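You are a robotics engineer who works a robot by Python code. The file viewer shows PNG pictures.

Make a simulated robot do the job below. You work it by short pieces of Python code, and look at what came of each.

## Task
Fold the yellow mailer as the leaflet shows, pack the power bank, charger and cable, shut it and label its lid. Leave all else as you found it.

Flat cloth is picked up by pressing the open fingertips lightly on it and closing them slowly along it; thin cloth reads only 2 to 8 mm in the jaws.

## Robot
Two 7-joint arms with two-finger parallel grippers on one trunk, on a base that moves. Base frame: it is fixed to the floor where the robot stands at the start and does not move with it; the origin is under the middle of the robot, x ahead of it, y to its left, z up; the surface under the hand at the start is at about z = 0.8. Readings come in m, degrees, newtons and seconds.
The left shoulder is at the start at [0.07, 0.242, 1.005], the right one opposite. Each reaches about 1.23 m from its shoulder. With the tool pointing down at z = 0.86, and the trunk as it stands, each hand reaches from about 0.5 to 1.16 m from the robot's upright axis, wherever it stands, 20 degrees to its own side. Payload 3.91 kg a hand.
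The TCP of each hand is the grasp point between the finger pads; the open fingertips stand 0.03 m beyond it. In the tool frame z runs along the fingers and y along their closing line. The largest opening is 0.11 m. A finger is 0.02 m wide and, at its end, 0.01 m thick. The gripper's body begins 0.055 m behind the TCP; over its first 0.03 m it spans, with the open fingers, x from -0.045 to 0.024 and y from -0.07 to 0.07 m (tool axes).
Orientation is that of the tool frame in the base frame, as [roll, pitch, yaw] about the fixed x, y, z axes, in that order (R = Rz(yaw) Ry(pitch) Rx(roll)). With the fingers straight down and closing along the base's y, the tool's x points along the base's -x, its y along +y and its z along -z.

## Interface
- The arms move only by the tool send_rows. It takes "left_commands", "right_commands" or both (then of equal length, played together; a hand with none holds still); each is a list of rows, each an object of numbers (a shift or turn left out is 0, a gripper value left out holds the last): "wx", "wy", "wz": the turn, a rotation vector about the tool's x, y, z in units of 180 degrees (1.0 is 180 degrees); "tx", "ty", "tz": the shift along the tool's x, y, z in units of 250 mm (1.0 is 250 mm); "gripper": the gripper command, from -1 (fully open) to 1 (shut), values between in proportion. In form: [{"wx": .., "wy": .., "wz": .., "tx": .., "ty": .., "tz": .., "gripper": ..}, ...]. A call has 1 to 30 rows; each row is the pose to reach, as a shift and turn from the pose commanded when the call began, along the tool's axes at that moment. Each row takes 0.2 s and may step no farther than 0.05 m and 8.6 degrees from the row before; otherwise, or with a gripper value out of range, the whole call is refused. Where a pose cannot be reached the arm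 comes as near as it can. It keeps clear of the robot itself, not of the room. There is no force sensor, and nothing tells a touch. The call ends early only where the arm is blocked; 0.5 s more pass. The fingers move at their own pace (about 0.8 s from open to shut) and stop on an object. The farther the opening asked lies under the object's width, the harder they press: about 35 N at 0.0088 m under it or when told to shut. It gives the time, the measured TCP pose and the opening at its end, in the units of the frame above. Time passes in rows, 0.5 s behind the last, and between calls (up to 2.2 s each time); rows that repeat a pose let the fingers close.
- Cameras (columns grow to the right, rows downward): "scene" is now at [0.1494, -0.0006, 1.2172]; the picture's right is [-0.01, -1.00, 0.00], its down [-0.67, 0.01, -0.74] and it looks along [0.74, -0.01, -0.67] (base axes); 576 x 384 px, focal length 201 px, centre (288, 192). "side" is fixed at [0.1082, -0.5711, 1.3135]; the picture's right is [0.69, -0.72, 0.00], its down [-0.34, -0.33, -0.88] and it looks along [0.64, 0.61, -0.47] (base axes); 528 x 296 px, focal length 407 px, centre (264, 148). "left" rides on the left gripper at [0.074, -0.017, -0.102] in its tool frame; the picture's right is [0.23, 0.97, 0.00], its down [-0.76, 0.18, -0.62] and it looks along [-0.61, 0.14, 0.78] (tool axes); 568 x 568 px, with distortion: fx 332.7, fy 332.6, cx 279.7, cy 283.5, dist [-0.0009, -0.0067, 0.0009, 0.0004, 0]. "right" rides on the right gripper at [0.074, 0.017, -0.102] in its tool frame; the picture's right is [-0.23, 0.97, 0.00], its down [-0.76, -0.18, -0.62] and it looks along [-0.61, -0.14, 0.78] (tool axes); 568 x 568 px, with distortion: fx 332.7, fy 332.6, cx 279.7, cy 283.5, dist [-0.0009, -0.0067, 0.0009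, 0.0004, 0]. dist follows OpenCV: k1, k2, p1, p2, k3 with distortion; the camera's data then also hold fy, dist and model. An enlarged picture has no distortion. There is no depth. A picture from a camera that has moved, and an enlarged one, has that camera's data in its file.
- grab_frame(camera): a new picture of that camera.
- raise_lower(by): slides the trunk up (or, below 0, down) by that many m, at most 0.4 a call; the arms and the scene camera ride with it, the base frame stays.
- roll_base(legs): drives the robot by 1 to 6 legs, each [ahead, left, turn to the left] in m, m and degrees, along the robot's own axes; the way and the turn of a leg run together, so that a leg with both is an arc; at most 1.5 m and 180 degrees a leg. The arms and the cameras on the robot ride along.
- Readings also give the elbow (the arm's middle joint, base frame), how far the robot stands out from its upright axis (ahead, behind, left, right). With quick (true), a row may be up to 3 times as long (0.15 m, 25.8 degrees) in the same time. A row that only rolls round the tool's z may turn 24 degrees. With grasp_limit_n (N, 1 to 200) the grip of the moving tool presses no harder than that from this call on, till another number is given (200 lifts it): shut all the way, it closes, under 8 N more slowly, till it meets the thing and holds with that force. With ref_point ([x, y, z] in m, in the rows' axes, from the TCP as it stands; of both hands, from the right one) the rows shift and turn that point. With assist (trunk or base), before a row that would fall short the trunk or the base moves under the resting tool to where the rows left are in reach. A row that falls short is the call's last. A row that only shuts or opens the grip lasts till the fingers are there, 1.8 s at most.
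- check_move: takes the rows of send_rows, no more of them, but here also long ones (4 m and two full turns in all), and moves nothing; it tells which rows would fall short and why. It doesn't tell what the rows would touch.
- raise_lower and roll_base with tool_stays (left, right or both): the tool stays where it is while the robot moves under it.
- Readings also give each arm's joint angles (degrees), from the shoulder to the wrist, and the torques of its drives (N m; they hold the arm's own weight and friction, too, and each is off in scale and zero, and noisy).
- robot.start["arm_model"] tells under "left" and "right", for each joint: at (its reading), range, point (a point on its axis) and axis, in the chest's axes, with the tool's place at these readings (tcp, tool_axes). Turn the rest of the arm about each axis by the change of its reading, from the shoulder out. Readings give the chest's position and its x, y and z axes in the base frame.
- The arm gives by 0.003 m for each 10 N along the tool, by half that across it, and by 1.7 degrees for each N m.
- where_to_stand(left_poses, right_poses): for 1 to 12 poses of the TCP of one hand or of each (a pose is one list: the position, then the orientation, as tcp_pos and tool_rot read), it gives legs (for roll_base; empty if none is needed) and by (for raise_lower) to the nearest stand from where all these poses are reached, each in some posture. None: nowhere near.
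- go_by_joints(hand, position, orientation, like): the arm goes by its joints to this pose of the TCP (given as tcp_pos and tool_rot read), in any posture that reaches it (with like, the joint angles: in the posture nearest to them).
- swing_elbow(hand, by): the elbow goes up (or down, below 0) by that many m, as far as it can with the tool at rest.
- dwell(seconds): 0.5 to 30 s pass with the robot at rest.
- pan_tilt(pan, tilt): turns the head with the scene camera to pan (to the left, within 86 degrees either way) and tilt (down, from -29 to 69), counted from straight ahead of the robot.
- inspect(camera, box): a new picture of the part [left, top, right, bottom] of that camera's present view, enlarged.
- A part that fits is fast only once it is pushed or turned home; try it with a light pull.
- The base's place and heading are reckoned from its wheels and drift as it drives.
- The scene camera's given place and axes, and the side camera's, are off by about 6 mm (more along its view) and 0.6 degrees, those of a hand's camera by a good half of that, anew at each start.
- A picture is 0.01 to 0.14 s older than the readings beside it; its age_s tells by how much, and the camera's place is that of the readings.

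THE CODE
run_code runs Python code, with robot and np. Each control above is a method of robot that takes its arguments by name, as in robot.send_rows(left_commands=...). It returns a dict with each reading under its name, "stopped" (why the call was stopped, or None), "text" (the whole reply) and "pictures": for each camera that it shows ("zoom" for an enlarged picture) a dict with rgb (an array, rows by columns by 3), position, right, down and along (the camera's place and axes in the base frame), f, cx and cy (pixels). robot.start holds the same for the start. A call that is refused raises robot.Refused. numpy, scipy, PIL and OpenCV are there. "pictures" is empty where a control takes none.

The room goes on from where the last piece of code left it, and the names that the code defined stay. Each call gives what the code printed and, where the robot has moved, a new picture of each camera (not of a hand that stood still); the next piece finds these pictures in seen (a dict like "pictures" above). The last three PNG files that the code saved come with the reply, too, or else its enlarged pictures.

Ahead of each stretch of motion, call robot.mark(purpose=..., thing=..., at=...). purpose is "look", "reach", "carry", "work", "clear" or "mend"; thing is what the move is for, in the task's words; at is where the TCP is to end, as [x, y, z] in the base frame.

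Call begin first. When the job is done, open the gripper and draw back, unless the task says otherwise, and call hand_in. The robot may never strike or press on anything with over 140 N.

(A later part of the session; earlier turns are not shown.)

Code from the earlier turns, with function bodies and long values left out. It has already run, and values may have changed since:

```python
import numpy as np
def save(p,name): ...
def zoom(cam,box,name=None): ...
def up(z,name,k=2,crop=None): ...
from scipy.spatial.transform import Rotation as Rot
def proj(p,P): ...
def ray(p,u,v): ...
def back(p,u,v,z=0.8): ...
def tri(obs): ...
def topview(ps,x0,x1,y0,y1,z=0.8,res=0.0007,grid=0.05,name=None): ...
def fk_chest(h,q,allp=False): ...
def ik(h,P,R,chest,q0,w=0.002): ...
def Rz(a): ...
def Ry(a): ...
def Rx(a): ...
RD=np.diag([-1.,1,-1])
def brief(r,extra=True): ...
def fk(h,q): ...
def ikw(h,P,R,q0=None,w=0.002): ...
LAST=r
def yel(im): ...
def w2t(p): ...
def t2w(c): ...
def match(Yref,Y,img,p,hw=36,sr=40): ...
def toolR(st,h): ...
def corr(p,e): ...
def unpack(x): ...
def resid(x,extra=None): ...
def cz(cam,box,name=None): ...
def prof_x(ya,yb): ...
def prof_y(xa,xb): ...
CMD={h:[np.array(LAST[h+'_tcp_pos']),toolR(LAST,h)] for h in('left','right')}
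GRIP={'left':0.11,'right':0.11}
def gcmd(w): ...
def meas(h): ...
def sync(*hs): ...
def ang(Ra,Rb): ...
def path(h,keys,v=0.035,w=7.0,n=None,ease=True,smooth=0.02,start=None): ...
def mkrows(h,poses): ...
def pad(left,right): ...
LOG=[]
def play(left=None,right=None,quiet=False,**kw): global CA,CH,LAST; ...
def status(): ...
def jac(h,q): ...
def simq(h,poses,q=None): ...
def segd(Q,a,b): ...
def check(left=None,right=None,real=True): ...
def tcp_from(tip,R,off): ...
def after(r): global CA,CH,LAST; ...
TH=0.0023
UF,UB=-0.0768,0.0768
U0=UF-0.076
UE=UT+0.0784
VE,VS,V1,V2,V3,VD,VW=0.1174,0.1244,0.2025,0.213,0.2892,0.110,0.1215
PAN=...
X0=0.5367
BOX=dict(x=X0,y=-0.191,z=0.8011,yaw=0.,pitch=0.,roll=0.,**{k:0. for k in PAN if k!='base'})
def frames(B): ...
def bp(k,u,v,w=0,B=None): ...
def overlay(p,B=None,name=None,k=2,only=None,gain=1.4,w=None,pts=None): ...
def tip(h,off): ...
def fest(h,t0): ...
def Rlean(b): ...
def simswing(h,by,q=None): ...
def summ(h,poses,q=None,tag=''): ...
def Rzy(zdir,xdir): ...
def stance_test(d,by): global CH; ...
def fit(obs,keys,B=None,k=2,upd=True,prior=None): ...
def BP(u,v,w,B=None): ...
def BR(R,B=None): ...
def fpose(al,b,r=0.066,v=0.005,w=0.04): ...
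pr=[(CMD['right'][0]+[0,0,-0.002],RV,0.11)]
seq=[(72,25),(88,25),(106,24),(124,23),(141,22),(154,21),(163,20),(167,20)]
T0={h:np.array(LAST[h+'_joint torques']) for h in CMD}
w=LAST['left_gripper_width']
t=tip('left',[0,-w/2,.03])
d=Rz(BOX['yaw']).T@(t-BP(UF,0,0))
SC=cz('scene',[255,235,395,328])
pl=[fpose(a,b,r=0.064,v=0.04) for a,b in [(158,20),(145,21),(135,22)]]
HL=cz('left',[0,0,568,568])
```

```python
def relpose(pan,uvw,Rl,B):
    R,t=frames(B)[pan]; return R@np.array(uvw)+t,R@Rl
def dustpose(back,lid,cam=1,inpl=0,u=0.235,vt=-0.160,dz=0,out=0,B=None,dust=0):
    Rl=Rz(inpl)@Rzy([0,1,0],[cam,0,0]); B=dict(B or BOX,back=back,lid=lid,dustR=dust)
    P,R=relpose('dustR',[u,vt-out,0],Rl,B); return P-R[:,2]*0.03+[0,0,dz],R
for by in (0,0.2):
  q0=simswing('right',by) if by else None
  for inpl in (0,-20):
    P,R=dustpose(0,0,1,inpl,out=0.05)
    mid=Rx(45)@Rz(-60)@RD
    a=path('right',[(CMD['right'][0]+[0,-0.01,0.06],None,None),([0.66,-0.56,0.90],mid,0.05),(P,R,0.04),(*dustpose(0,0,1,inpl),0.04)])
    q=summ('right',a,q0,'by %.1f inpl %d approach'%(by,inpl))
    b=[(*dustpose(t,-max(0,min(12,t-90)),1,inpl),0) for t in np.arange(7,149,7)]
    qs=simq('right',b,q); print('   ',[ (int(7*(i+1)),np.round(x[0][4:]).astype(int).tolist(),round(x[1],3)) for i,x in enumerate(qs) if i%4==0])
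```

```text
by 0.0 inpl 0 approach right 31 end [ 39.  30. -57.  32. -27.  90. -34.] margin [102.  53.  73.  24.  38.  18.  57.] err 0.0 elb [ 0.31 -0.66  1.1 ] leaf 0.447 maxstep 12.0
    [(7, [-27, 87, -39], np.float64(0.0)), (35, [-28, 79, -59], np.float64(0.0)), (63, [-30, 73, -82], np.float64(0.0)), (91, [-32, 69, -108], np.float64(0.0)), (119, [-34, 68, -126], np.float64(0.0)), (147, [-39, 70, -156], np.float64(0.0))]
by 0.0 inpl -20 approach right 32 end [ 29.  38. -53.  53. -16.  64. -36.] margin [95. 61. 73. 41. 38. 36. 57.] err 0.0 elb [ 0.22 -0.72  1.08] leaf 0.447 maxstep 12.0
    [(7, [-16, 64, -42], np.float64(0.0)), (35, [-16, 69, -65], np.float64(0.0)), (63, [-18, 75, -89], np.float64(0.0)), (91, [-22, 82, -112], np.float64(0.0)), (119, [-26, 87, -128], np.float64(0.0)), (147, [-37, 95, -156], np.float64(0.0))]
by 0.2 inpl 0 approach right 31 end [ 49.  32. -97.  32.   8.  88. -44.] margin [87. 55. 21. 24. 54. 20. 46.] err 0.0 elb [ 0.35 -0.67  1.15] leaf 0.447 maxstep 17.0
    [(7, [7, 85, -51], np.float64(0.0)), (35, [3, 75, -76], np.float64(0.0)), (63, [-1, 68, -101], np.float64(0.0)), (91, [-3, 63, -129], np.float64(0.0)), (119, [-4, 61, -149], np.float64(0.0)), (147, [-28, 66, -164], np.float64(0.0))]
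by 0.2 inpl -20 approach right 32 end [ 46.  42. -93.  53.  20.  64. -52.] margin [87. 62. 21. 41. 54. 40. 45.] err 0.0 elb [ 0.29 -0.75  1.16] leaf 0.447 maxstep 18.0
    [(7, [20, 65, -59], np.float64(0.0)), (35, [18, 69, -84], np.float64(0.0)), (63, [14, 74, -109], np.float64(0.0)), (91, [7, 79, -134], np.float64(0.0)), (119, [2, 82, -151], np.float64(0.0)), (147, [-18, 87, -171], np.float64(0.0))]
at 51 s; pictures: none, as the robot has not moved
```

```python
from matplotlib.path import Path as MPath
def boxpts(lo,hi,st=0.008):
    ax=[np.linspace(a,b,max(2,int(np.ceil((b-a)/st))+1)) for a,b in zip(lo,hi)]
    G=np.stack(np.meshgrid(*ax,indexing='ij'),-1).reshape(-1,3)
    return G[(np.isclose(G,lo)|np.isclose(G,hi)).any(1)]
def handpts(h,w):
    s=-1 if h=='left' else 1; parts={}
    for n,sg in(('f+',1),('f-',-1)):
        a=np.vstack([boxpts([-.01,w/2,0.0],[.01,w/2+.010,.03],.004),boxpts([-.01,w/2,-.055],[.01,w/2+.016,0.0],.005)]); a[:,1]*=sg; parts[n]=a
    hw=max(0.062,w/2+0.018)
    parts['body']=np.vstack([boxpts([-.025,-hw,-.115],[.025,hw,-.055]),boxpts([-.047,-.04,-.115],[-.025,.04,-.07])])
    th=np.linspace(0,2*np.pi,24,endpoint=False)
    parts['wrist']=np.vstack([np.c_[r*np.cos(th),r*np.sin(th),np.full(24,z)] for r,z in((.04,-.125),(.042,-.14),(.042,-.155),(.045,-.17),(.05,-.19),(.045,-.212),(.03,-.23))])
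    c=np.array([.084,s*.019,-.113]); parts['cam']=np.vstack([boxpts(c-.02,c+.02),np.linspace(c,[.04,s*.009,-.145],6)])
    return parts
def paneld(Q,B,F=None):
    F=F or frames(B); out={}
    for n,(_,_,poly) in PAN.items():
        R,t=F[n]; L=(Q-t)@R; poly=np.array(poly); ins=MPath(poly).contains_points(L[:,:2]); d2=np.full(len(Q),9.)
        for i in range(len(poly)):
            a,b=poly[i],poly[(i+1)%len(poly)]; tt=np.clip((L[:,:2]-a)@(b-a)/((b-a)@(b-a)),0,1); d2=np.minimum(d2,np.linalg.norm(L[:,:2]-a-tt[:,None]*(b-a),axis=1))
        d2[ins]=0; out[n]=np.hypot(d2,L[:,2]).min()-TH/2
    return out
def tabled(Q):
    d=np.maximum(np.array([0.357,-0.486,0.77])-Q,Q-np.array([1.02,0.7,0.80])); return (np.linalg.norm(np.maximum(d,0),axis=1)+np.minimum(d.max(1),0)).min()
def clr(h,poses,Bs=None,thr=0.006,other=None,skip=()):
    for i,(P,R,w) in enumerate(poses):
        B=BOX if Bs is None else (Bs if isinstance(Bs,dict) else Bs[min(i,len(Bs)-1)]); F=frames(B); msg=[]
        hp=handpts(h,w or 0)
        for pn,pts in hp.items():
            Q=pts@R.T+P; d=paneld(Q,B,F); d['table']=tabled(Q)
            msg+=['%s-%s %.0f'%(pn,k,v*1000) for k,v in d.items() if v<thr and (pn[0]+':'+k) not in skip]
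        if other:
            from scipy.spatial import cKDTree
            Po,Ro,wo=other[min(i,len(other)-1)]; oh='left' if h=='right' else 'right'
            dd=cKDTree(np.vstack(list(handpts(oh,wo or 0).values()))@Ro.T+Po).query(np.vstack(list(hp.values()))@R.T+P)[0].min()
            if dd<0.025: msg.append('HANDS %.0f'%(dd*1000))
        if msg: print(h,i,'; '.join(msg))
def slerp(Ra,Rb,t): return Ra@Rot.from_rotvec(Rot.from_matrix(Ra.T@Rb).as_rotvec()*t).as_matrix()
def here(h): return (CMD[h][0].copy(),CMD[h][1].copy(),GRIP[h])
BOX['front']=76; BOX['fearL']=BOX['fearR']=-30
Pd,Rd=dustpose(0,0,out=0.04); R0_=CMD['right'][1]
pr=[here('right')]*3+path('right',[(CMD['right'][0]+[0.005,-0.015,0.05],slerp(R0_,Rd,0.05),None),([0.66,-0.54,0.885],slerp(R0_,Rd,0.55),0.06),(Pd+[0,-0.01,0.01],slerp(R0_,Rd,0.95),0.04),(Pd,Rd,0.04)],w=8.0,smooth=0.01)
RH=BR(Rlean(0))
HOLD=tcp_from(BP(-0.018,-0.01,0.0012-0.005),RH,[0,0,0.03])
pl=[fpose(a,b,r=r_,v=v) for a,b,r_,v in [(124,22,.064,.04),(108,21,.064,.04),(92,19,.065,.04),(80,17,.072,.04),(76,14,.086,.037),(84,11,.094,.03)]]
pl+=path('left',[(HOLD+[-0.005,0.005,0.092],BR(Rlean(3)),0.05),(HOLD+[0,0,0.015],RH,0.05),(HOLD,RH,0.05,0.005)],start=pl[-1],v=0.022,smooth=0.006)
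pl,pr=pad(pl,pr)
summ('left',pl); summ('right',pr); clr('left',pl,other=pr); clr('right',pr)
```

```text
Traceback (most recent call last):
  File "code40", line 2, in <module>
    from matplotlib.path import Path as MPath
ModuleNotFoundError: No module named 'matplotlib'
at 51 s; pictures: none, as the robot has not moved
```

```python
def boxpts(lo,hi,st=0.008):
    ax=[np.linspace(a,b,max(2,int(np.ceil((b-a)/st))+1)) for a,b in zip(lo,hi)]
    G=np.stack(np.meshgrid(*ax,indexing='ij'),-1).reshape(-1,3)
    return G[(np.isclose(G,lo)|np.isclose(G,hi)).any(1)]
def handpts(h,w):
    s=-1 if h=='left' else 1; parts={}
    for n,sg in(('f+',1),('f-',-1)):
        a=np.vstack([boxpts([-.01,w/2,0.0],[.01,w/2+.010,.03],.004),boxpts([-.01,w/2,-.055],[.01,w/2+.016,0.0],.005)]); a[:,1]*=sg; parts[n]=a
    hw=max(0.062,w/2+0.018)
    parts['body']=np.vstack([boxpts([-.025,-hw,-.115],[.025,hw,-.055]),boxpts([-.047,-.04,-.115],[-.025,.04,-.07])])
    th=np.linspace(0,2*np.pi,24,endpoint=False)
    parts['wrist']=np.vstack([np.c_[r*np.cos(th),r*np.sin(th),np.full(24,z)] for r,z in((.04,-.125),(.042,-.14),(.042,-.155),(.045,-.17),(.05,-.19),(.045,-.212),(.03,-.23))])
    c=np.array([.084,s*.019,-.113]); parts['cam']=np.vstack([boxpts(c-.02,c+.02),np.linspace(c,[.04,s*.009,-.145],6)])
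    return parts
def paneld(Q,B,F=None):
    F=F or frames(B); out={}
    for n,(_,_,poly) in PAN.items():
        R,t=F[n]; L=(Q-t)@R; poly=np.array(poly); ins=np.zeros(len(Q),bool); d2=np.full(len(Q),9.)
        for i in range(len(poly)):
            a,b=poly[i],poly[(i+1)%len(poly)]; tt=np.clip((L[:,:2]-a)@(b-a)/((b-a)@(b-a)),0,1); d2=np.minimum(d2,np.linalg.norm(L[:,:2]-a-tt[:,None]*(b-a),axis=1))
            if a[1]!=b[1]: ins^=((a[1]>L[:,1])!=(b[1]>L[:,1]))&(L[:,0]<(b[0]-a[0])*(L[:,1]-a[1])/(b[1]-a[1])+a[0])
        d2[ins]=0; out[n]=np.hypot(d2,L[:,2]).min()-TH/2
    return out
def tabled(Q):
    d=np.maximum(np.array([0.357,-0.486,0.77])-Q,Q-np.array([1.02,0.7,0.80])); return (np.linalg.norm(np.maximum(d,0),axis=1)+np.minimum(d.max(1),0)).min()
from scipy.spatial import cKDTree
def clr(h,poses,Bs=None,thr=0.006,other=None,skip=()):
    for i,(P,R,w) in enumerate(poses):
        B=BOX if Bs is None else (Bs if isinstance(Bs,dict) else Bs[min(i,len(Bs)-1)]); F=frames(B); msg=[]
        hp=handpts(h,w or 0)
        for pn,pts in hp.items():
            Q=pts@R.T+P; d=paneld(Q,B,F); d['table']=tabled(Q)
            msg+=['%s:%s %.0f'%(pn,k,v*1000) for k,v in d.items() if v<thr and (pn[0]+':'+k) not in skip]
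        if other:
            Po,Ro,wo=other[min(i,len(other)-1)]; oh='left' if h=='right' else 'right'
            dd=cKDTree(np.vstack(list(handpts(oh,wo or 0).values()))@Ro.T+Po).query(np.vstack(list(hp.values()))@R.T+P)[0].min()
            if dd<0.025: msg.append('HANDS %.0f'%(dd*1000))
        if msg: print(h,i,'; '.join(msg))
def slerp(Ra,Rb,t): return Ra@Rot.from_rotvec(Rot.from_matrix(Ra.T@Rb).as_rotvec()*t).as_matrix()
def here(h): return (CMD[h][0].copy(),CMD[h][1].copy(),GRIP[h])
BOX['front']=76; BOX['fearL']=BOX['fearR']=-30
Pd,Rd=dustpose(0,0,out=0.04); R0_=CMD['right'][1]
pr=[here('right')]*3+path('right',[(CMD['right'][0]+[0.005,-0.015,0.05],slerp(R0_,Rd,0.05),None),([0.66,-0.54,0.885],slerp(R0_,Rd,0.55),0.06),(Pd+[0,-0.01,0.01],slerp(R0_,Rd,0.95),0.04),(Pd,Rd,0.04)],w=8.0,smooth=0.01)
RH=BR(Rlean(0))
HOLD=tcp_from(BP(-0.018,-0.01,0.0012-0.005),RH,[0,0,0.03])
pl=[fpose(a,b,r=r_,v=v) for a,b,r_,v in [(124,22,.064,.04),(108,21,.064,.04),(92,19,.065,.04),(80,17,.072,.04),(76,14,.086,.037),(84,11,.094,.03)]]
pl+=path('left',[(HOLD+[-0.005,0.005,0.092],BR(Rlean(3)),0.05),(HOLD+[0,0,0.015],RH,0.05),(HOLD,RH,0.05,0.005)],start=pl[-1],v=0.022,smooth=0.006)
pl,pr=pad(pl,pr)
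summ('left',pl); summ('right',pr); clr('left',pl,other=pr); clr('right',pr)
```

```text
left 21 end [  67.    9. -114.   93.   63.  -66.    2.] margin [ 97.  32.  28.  29. 100.  39. 150.] err 0.0 elb [0.48 0.12 1.24] leaf 0.125 maxstep 5.0
 right 21 end [ 38.  27. -43.  25. -40.  97. -33.] margin [103.  50.  72.  23.  37.  18. 129.] err 0.0 elb [ 0.32 -0.64  1.09] leaf 0.444 maxstep 7.0
left 2 f-:front 6
left 3 f-:front 0
left 14 f+:base 2; f+:table 4; f-:base 2; f-:table 4
left 15 f+:base 0; f+:table -0; f-:base 0; f-:table -0
left 16 f+:base -1; f+:table -3; f-:base -1; f-:table -3
left 17 f+:base -1; f+:table -3; f-:base -1; f-:table -3
left 18 f+:base -1; f+:table -3; f-:base -1; f-:table -3
left 19 f+:base -1; f+:table -3; f-:base -1; f-:table -3
left 20 f+:base -1; f+:table -3; f-:base -1; f-:table -3
right 0 f+:back -1; f+:table -3; f-:base -1; f-:table -3
right 1 f+:back -1; f+:table -3; f-:base -1; f-:table -3
right 2 f+:back -1; f+:table -3; f-:base -1; f-:table -3
at 51 s; pictures: none, as the robot has not moved
```

```python
robot.mark(purpose='reach',thing='lid of the mailer',at=[float(a) for a in pr[-1][0]])
r=play(pl,pr)
SC=cz('scene',[250,205,415,315]); overlay(SC,name='a.png');
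HR=cz('right',[0,0,568,568]); overlay(HR,name='b.png',pts=[[x,-0.485,0.8] for x in np.arange(0.6,0.9,0.02)]);
HL=cz('left',[0,0,568,568]); overlay(HL,name='c.png');
```

```text
left P [ 0.4786 -0.326   0.8327] err mm [3.  0.7 5.4] rot err [ 0.1 -0.   0.3] w 0.0499 q [67.3, 9.7, -113.8, 94.7, 62.6, -66.5, 3.3] elb [0.4807, 0.1312, 1.243]
right P [ 0.7174 -0.5605  0.8009] err mm [-0.5 -2.  -0.2] rot err [ 0.3 -0.2 -0.3] w 0.0399 q [36.3, 28.8, -41.6, 29.2, -39.7, 95.6, -32.7] elb [0.2983, -0.6547, 1.0903]
t 56.5 chest [-0.0685, -0.1733, 1.4644]
at 57 s; pictures: scene, right, left, side, a.png, b.png, c.png
```

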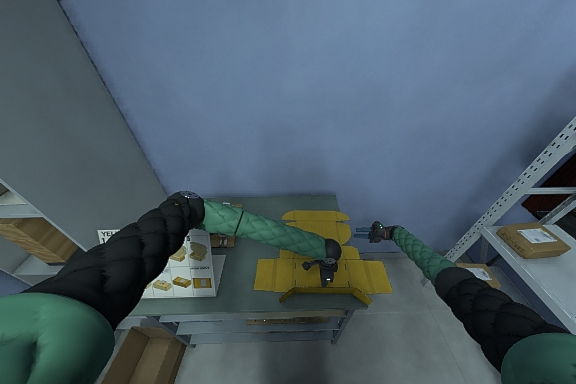

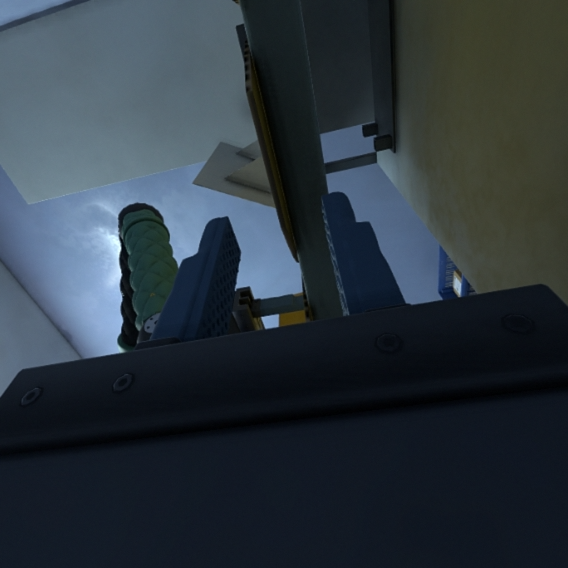

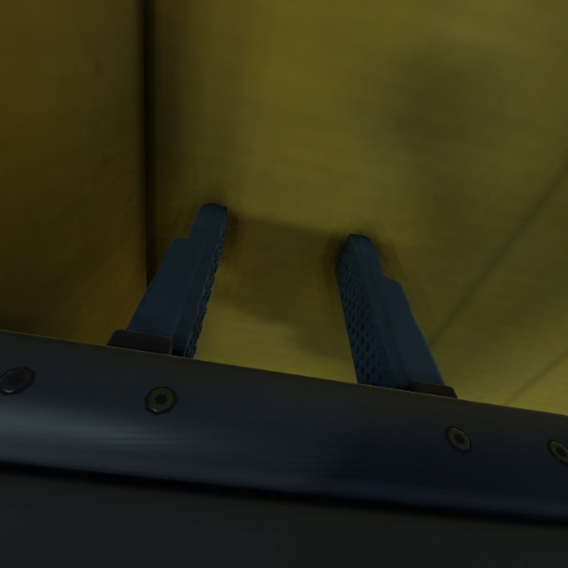

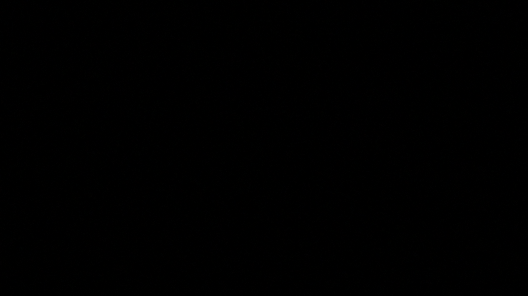

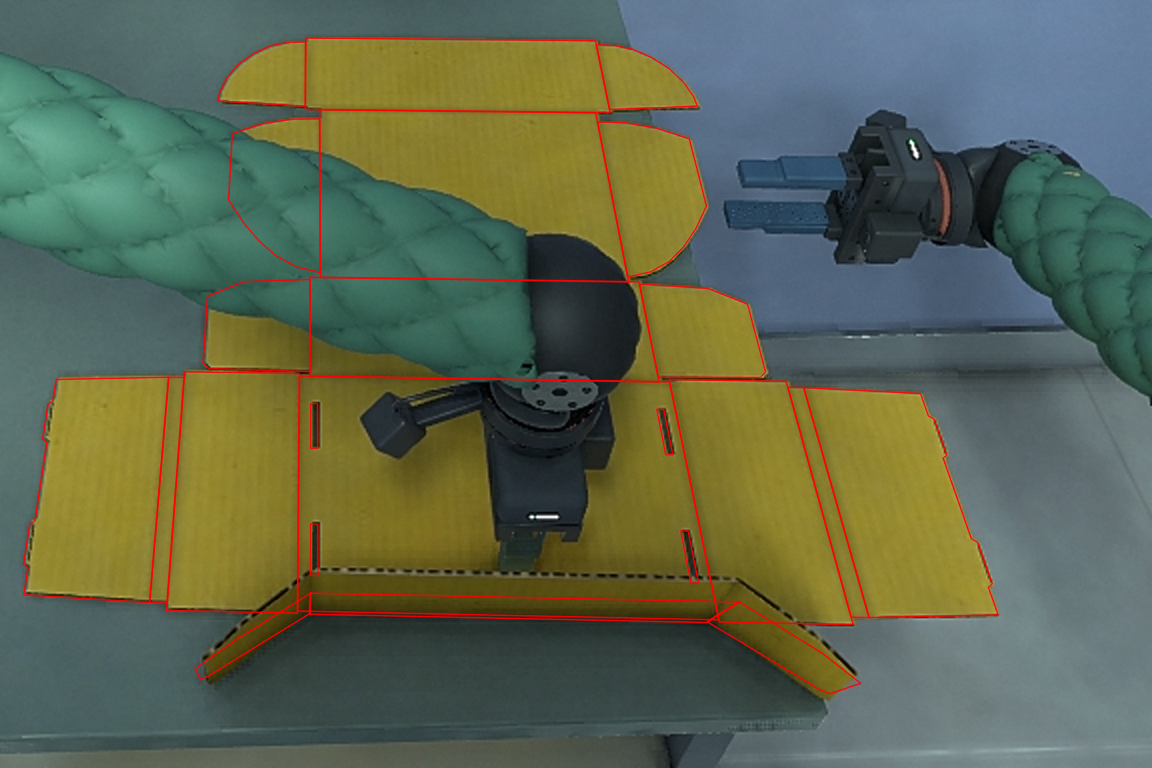

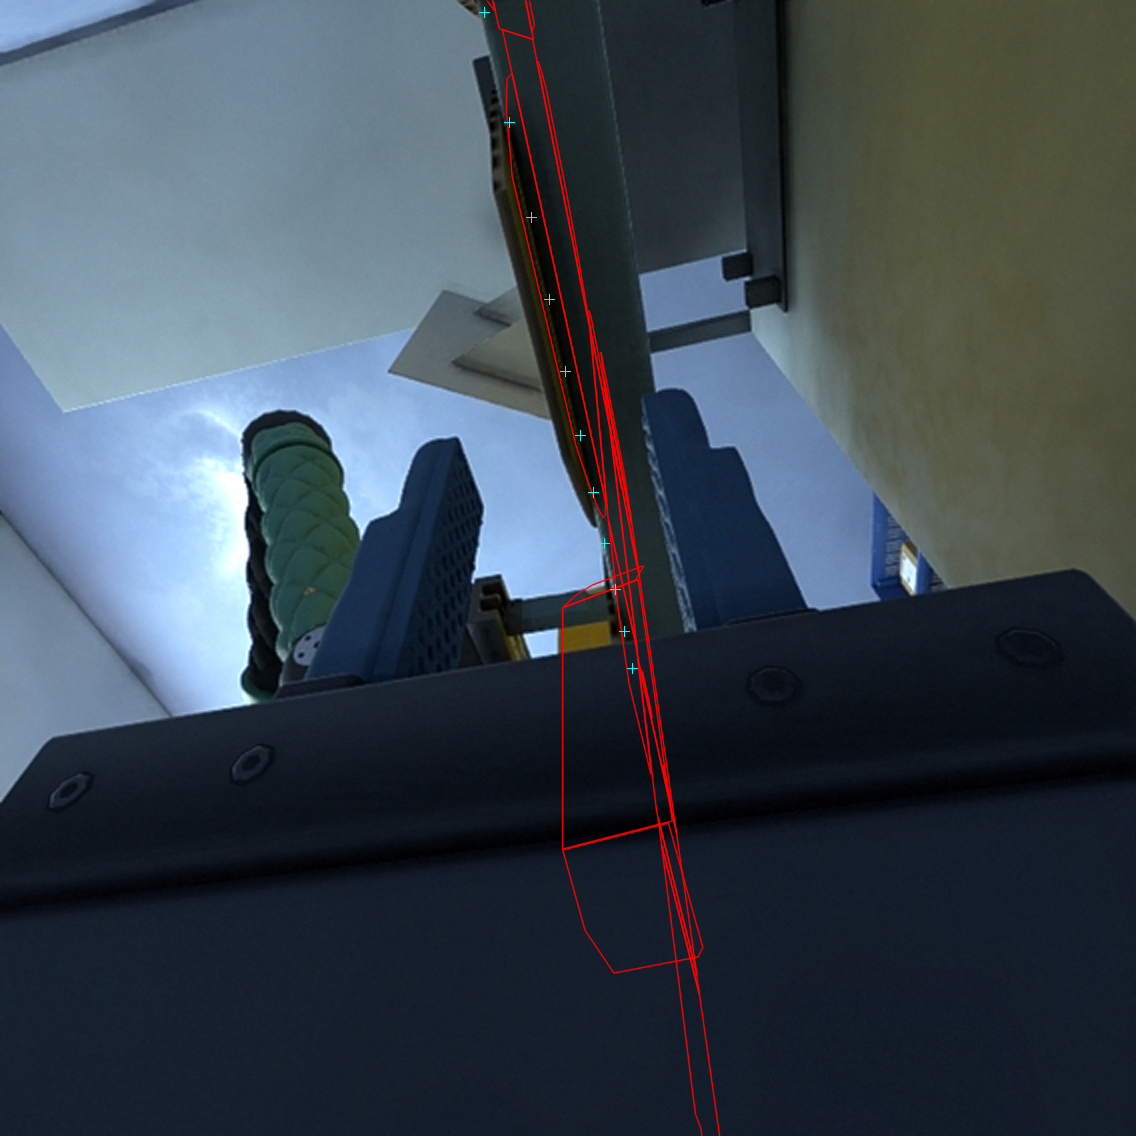

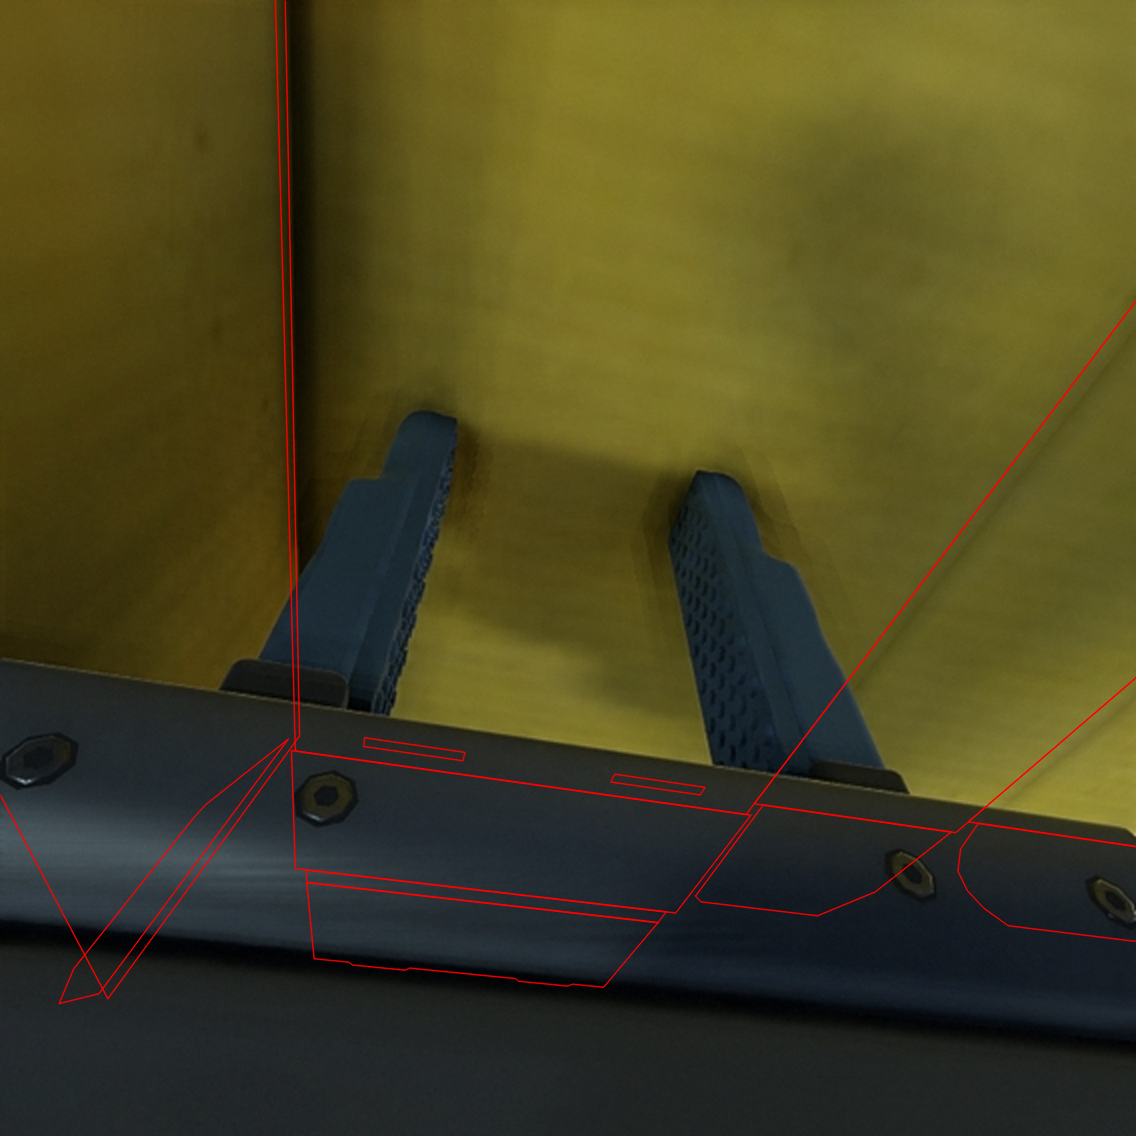

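```python
fit([(SC,'front',(U0,VE,0),(311,570)),(SC,'front',(U0,-VE,0),(737,578)),(SC,'fearR',(.400-X0,-.1903,0),(856,673)),(SC,'fearL',(.400-X0,.1903,0),(205,660))],['front','fearL','fearR'])
sync('right')
Pg,Rg=dustpose(0,0,dz=0.001)
pr=path('right',[(Pg,Rg,0.012)],v=0.014,smooth=0)+[(Pg,Rg,0.0)]
robot.mark(purpose='reach',thing='lid of the mailer',at=[float(a) for a in Pg])
r=play(right=pr)
print(tip('right',[0,0,.03]))
HR=cz('right',[120,60,420,360]); overlay(HR,name='b.png');
```

```text
{'front': (84.4305, 0.2264), 'fearL': (-36.9133, 0.4221), 'fearR': (-35.6327, 0.4686)} res mm [0.7 0.6 0.1 1.5]
left P [ 0.4786 -0.3261  0.8327] err mm [3.  0.6 5.4] rot err [ 0.1 -0.   0.3] w 0.0499 q [67.3, 9.7, -113.8, 94.7, 62.6, -66.5, 3.3] elb [0.4807, 0.1312, 1.243]
right P [ 0.7197 -0.5184  0.8025] err mm [-0.1  0.1  0.4] rot err [-0.3 -0.2  0.1] w 0.0017 q [34.4, 28.9, -41.8, 35.7, -39.9, 90.5, -30.3] elb [0.2845, -0.6549, 1.0808]
t 58.2 chest [-0.0683, -0.1737, 1.4644]
[ 0.7211 -0.4884  0.8023]
at 58 s; pictures: scene, right, side, b.png
```

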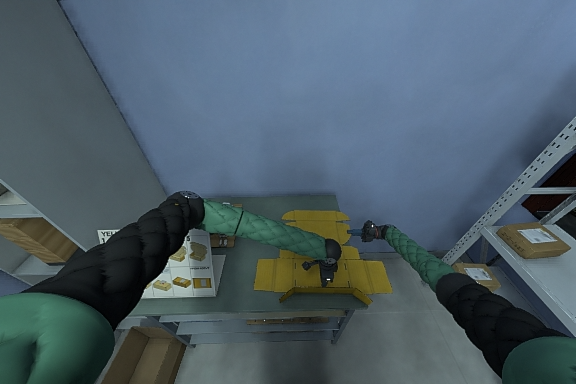

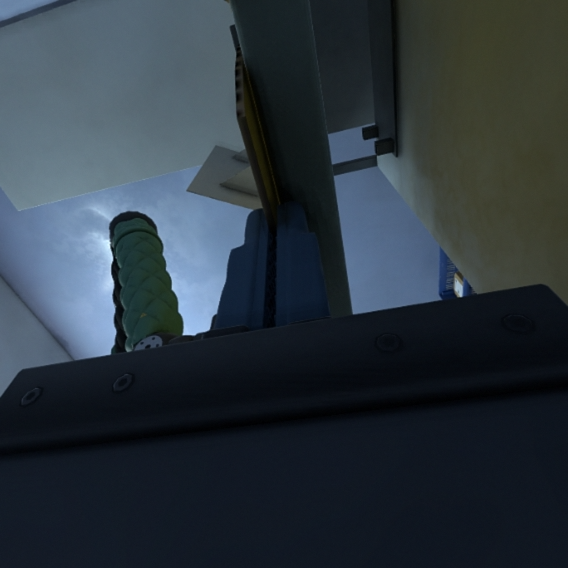

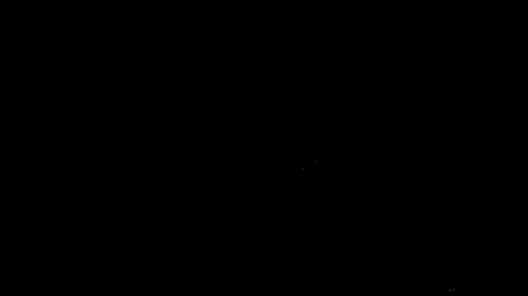

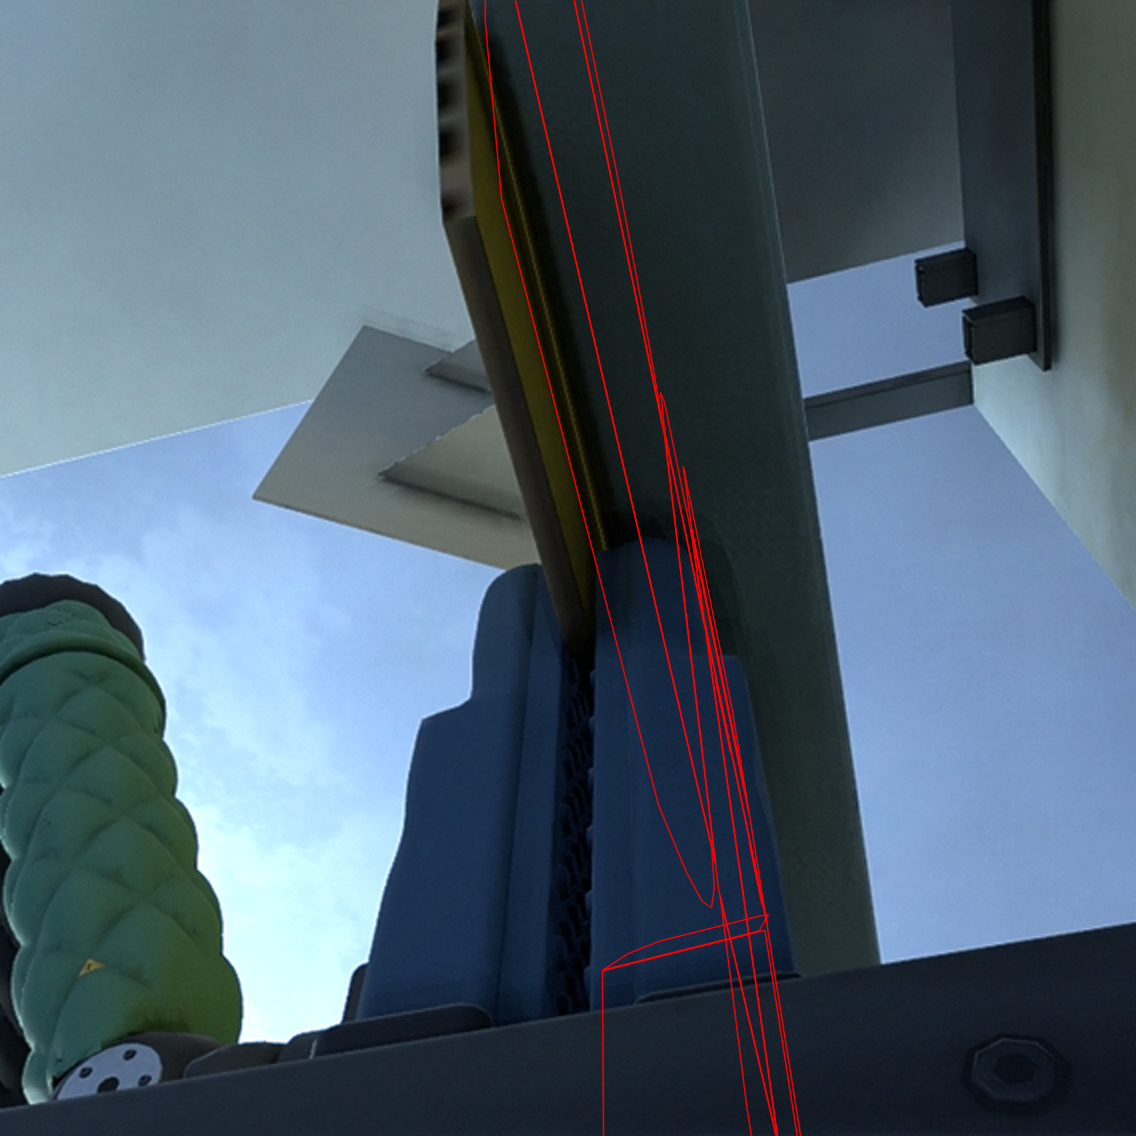

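```python
def dp(b,l,dz=0.0,**k): return (*dustpose(b,l,dz=dz,**k),0.0)
ang_=[(3,0),(9,0),(17,0),(25,0),(33,0),(41,0),(49,0),(57,0),(65,0),(73,0),(81,0),(88,-1),(95,-6),(101,-12),(104,-15)]
pr=[dp(b,l,dz=0.001*max(0,1-b/45)) for b,l in ang_]
Bs=[dict(BOX,back=b,lid=l) for b,l in ang_]
clr('left',[here('left')]*len(Bs),Bs,skip=('f:base','f:table')); summ('right',pr)
robot.mark(purpose='work',thing='back wall of the mailer',at=[float(a) for a in pr[-1][0]])
r=play(right=pr)
BOX.update(back=104,lid=-15)
SC=cz('scene',[245,195,425,315]); overlay(SC,name='a.png');
HR=cz('right',[0,0,568,568]); overlay(HR,name='b.png');
```

```text
left 0 body:front 6
left 1 body:front 6
left 2 body:front 6
left 3 body:front 6
left 4 body:front 6
left 5 body:front 6
left 6 body:front 6
left 7 body:front 6
left 8 body:front 6
left 9 body:front 6
left 10 body:front 6
left 11 body:front 6
left 12 body:front 6
left 13 body:front 6
left 14 body:front 6
 right 15 end [  4.  44. -18.  89. -44.  75. -99.] margin [ 70.  52. 106.  33. 119.  24.  73.] err 0.0 elb [ 0.05 -0.78  1.07] leaf 0.636 maxstep 7.0
left P [ 0.4767 -0.3256  0.8324] err mm [1.1 1.1 5.1] rot err [-0.  -0.  -0.1] w 0.0498 q [67.3, 9.7, -113.8, 94.6, 62.7, -66.3, 2.8] elb [0.4807, 0.1312, 1.243]
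right P [ 0.5436 -0.5111  0.9584] err mm [-0.7 -0.9  1.4] rot err [-0.2 -1.5 -0.7] w 0.0021 q [2.7, 43.5, -16.8, 90.2, -45.1, 74.4, -99.8] elb [0.0391, -0.7778, 1.0667]
t 61.5 chest [-0.0725, -0.1754, 1.4639]
at 62 s; pictures: scene, right, side, a.png, b.png
```

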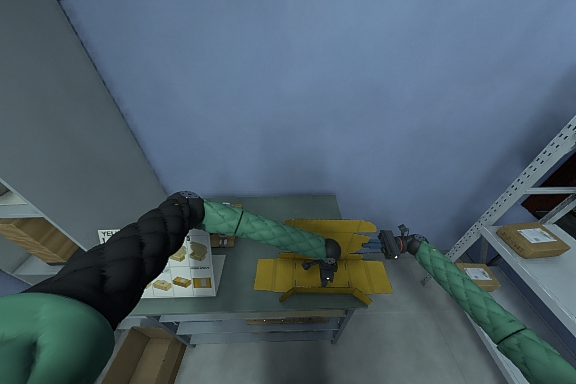

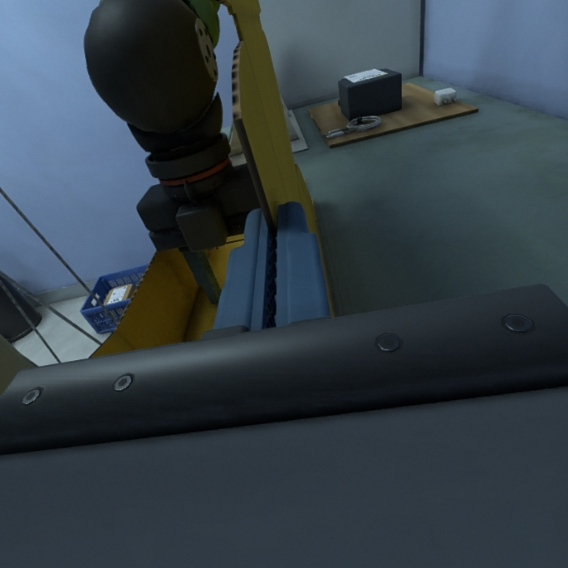

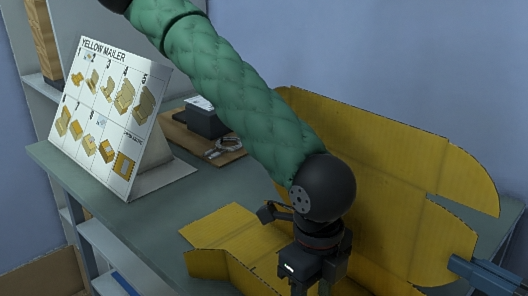

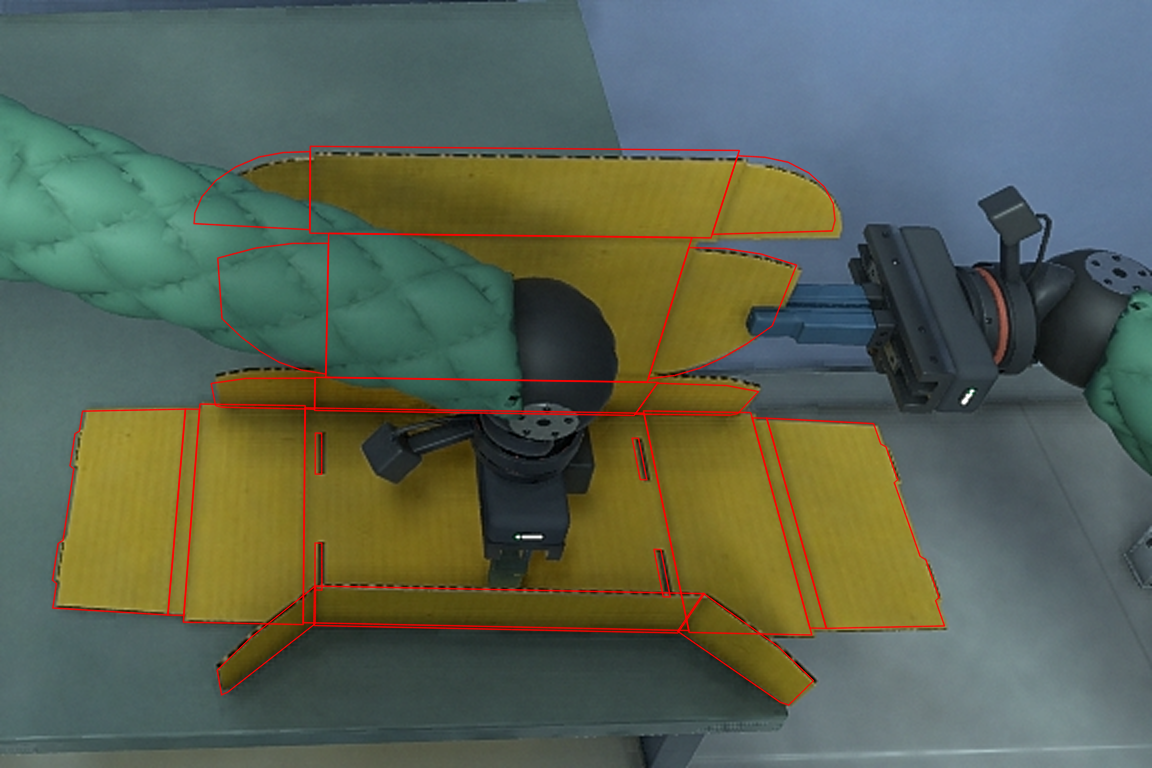

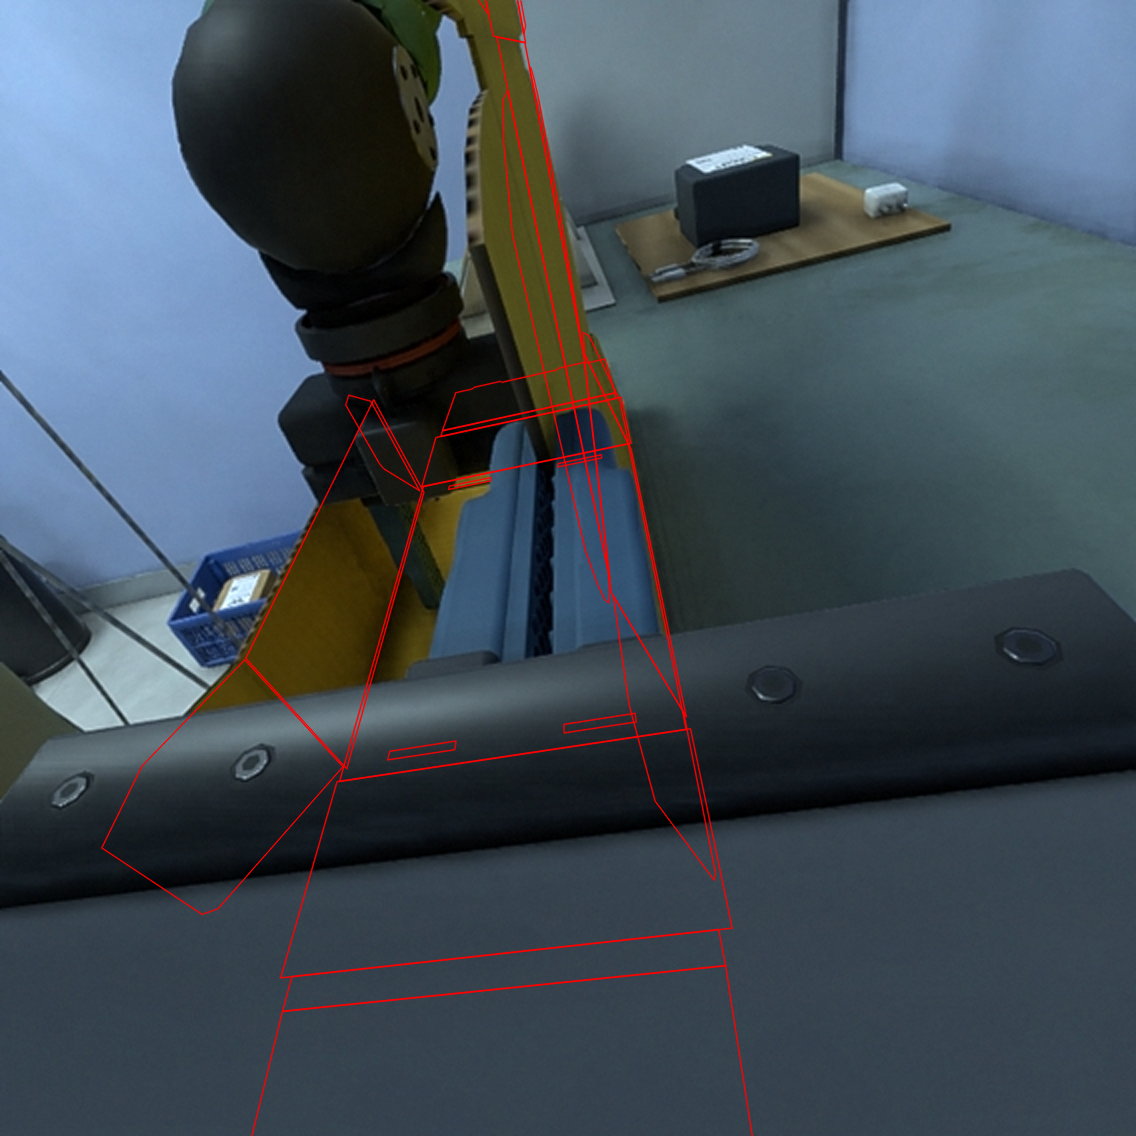

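```python
Z=cz('scene',[335,205,405,265]); overlay(Z,name='a.png')
ZS=cz('side',[170,70,528,296]); overlay(ZS,name='b.png')
B=fit([(SC,'tuck',(UE,VW,0),(311,155)),(SC,'tuck',(UE,-VW,0),(742,158)),(SC,'bearR',(.6745-X0,-.1903,0),(760,386)),(SC,'bearL',(.6745-X0,.1903,0),(213,376)),(SC,'dustR',(.8225-X0,-.179,0),(799,267)),(SC,'wingR',(.856-X0,-.192,0),(841,238))],['back','lid'],upd=False)
print(LAST['right_joint torques'],LOG[-2][0]['right_joint torques'])
```

```text
{'back': (101.1961, 0.3116), 'lid': (-9.0912, 0.4537)} res mm [0.7 1.4 1.9 1.5 0.8 4.1]
[14.73, 15.14, 14.05, 14.22, 0.59, 1.58, 0.72] [33.89, 8.42, 12.0, 11.09, 0.76, 1.24, 0.16]
at 62 s; pictures: a.png, b.png
```

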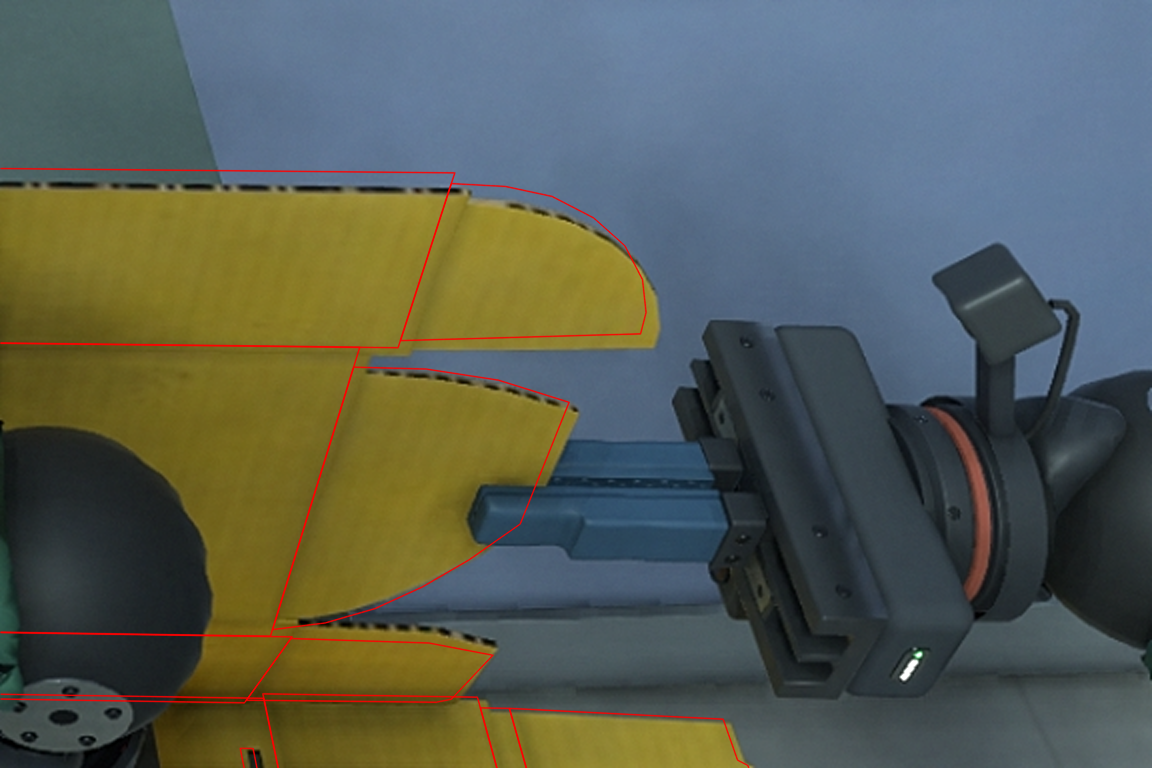

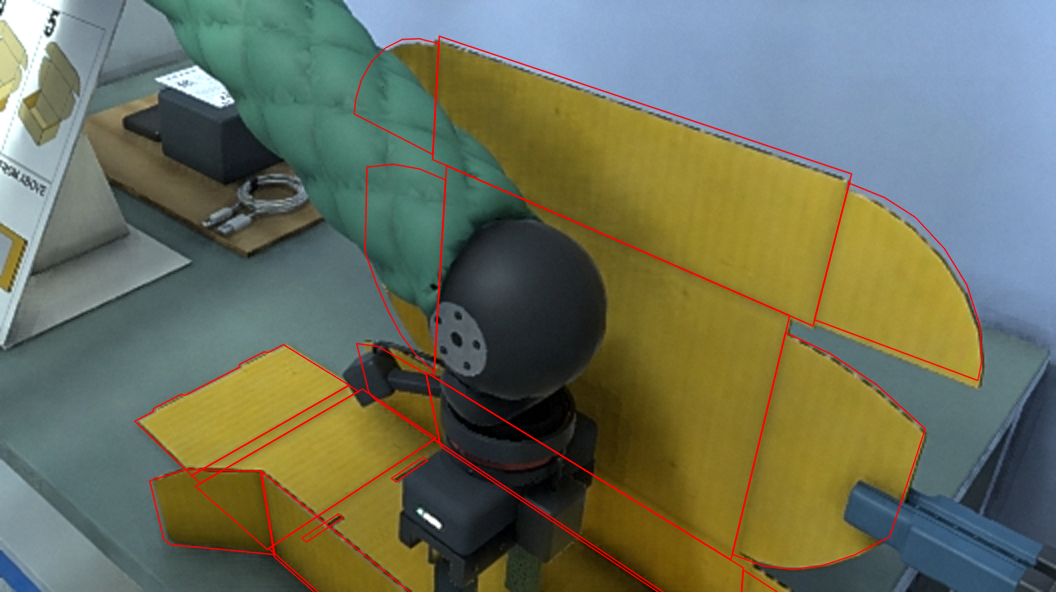

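```python
rel=[(101,-11),(93,-3),(83,6),(73,15),(67,21)]
prA=[dp(b,l) for b,l in rel]
H2=tcp_from(BP(0.0,0.262,0.0012-0.009),RH,[0,0,0.03])
plA=[here('left')]*4+path('left',[(CMD['left'][0]+[0.002,0.012,0.028],RH,0.05,0.02),(H2+[0,-0.03,0.032],RH,0.10,0.045),(H2+[0,0,0.014],RH,0.11,0.02),(H2,RH,0.11,0.007)],smooth=0.006)
fold=[(69,24),(73,27),(78,29),(84,31),(91,32),(99,32),(107,32),(115,31),(123,28),(131,22),(139,15),(145,9),(148,7)]
prB=[dp(b,l,dz=-0.0008) for b,l in fold]
n0=len(plA)-3
prAll=prA+[prA[-1]]*(n0-len(prA))+prB
Bs=[dict(BOX,back=b,lid=l) for b,l in rel+[rel[-1]]*(n0-len(prA))+fold]
plAll,prAll=pad(plA,prAll)
summ('left',plAll); summ('right',prAll)
clr('left',plAll,Bs,skip=('f:base','f:table','f:innL'),thr=0.008); clr('right',prAll,Bs,skip=('f:dustR',))
check(plAll,prAll)
```

```text
left 26 end [  71.   35. -119.  104.   61.  -57.  -10.] margin [ 98.  32.  28.  38. 100.  49. 162.] err 0.0 elb [0.42 0.35 1.3 ] leaf 0.057 maxstep 4.0
 right 26 end [ -12.   34.   -4.   92.  -56.   83. -168.] margin [ 54.  57. 127.  51. 108.  32.   4.] err 0.0 elb [-0.07 -0.71  1.01] leaf 0.63 maxstep 8.0
left 0 body:front 6
left 1 body:front 6
left 2 body:front 6
left 3 body:front 6
left 26 rows; q end [  71.   35. -119.  104.   61.  -57.  -10.] max err 0.0001 leaflet clr 0.052 elbow [0.4214 0.3468 1.2984]
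right 26 rows; q end [ -12.   34.   -4.   92.  -56.   83. -168.] max err 0.0002 leaflet clr 0.63 elbow [-0.0668 -0.7149  1.0133]
every row is in reach
at 62 s; pictures: scene, side
```

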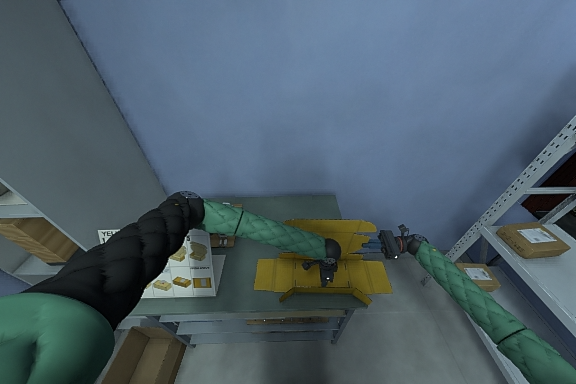

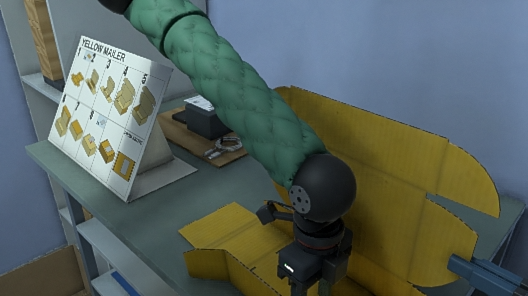

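```python
robot.mark(purpose='reach',thing='yellow mailer (hold it down)',at=[float(a) for a in H2])
r=play(plA,prA)
BOX.update(back=67,lid=21)
SC=cz('scene',[245,195,425,315]); overlay(SC,name='a.png');
ZS=cz('side',[130,70,528,296]); overlay(ZS,name='b.png'); print(LAST['right_joint torques'])
```

```text
left P [ 0.5087 -0.059   0.8332] err mm [ 2.2 -3.1  9.9] rot err [-0.5  0.   0. ] w 0.1084 q [71.5, 35.1, -118.5, 106.0, 60.4, -58.1, -9.4] elb [0.4218, 0.3568, 1.3034]
right P [ 0.5932 -0.5122  0.9552] err mm [-1.8  0.4  2.1] rot err [0.1 0.2 0.3] w 0.0019 q [9.7, 41.3, -19.7, 83.3, -45.5, 77.6, -96.8] elb [0.0928, -0.7607, 1.0618]
t 64.9 chest [-0.0726, -0.1733, 1.4634]
[19.59, 16.46, 16.61, 9.8, 0.07, 0.34, 0.03]
at 65 s; pictures: scene, right, left, side, a.png, b.png
```

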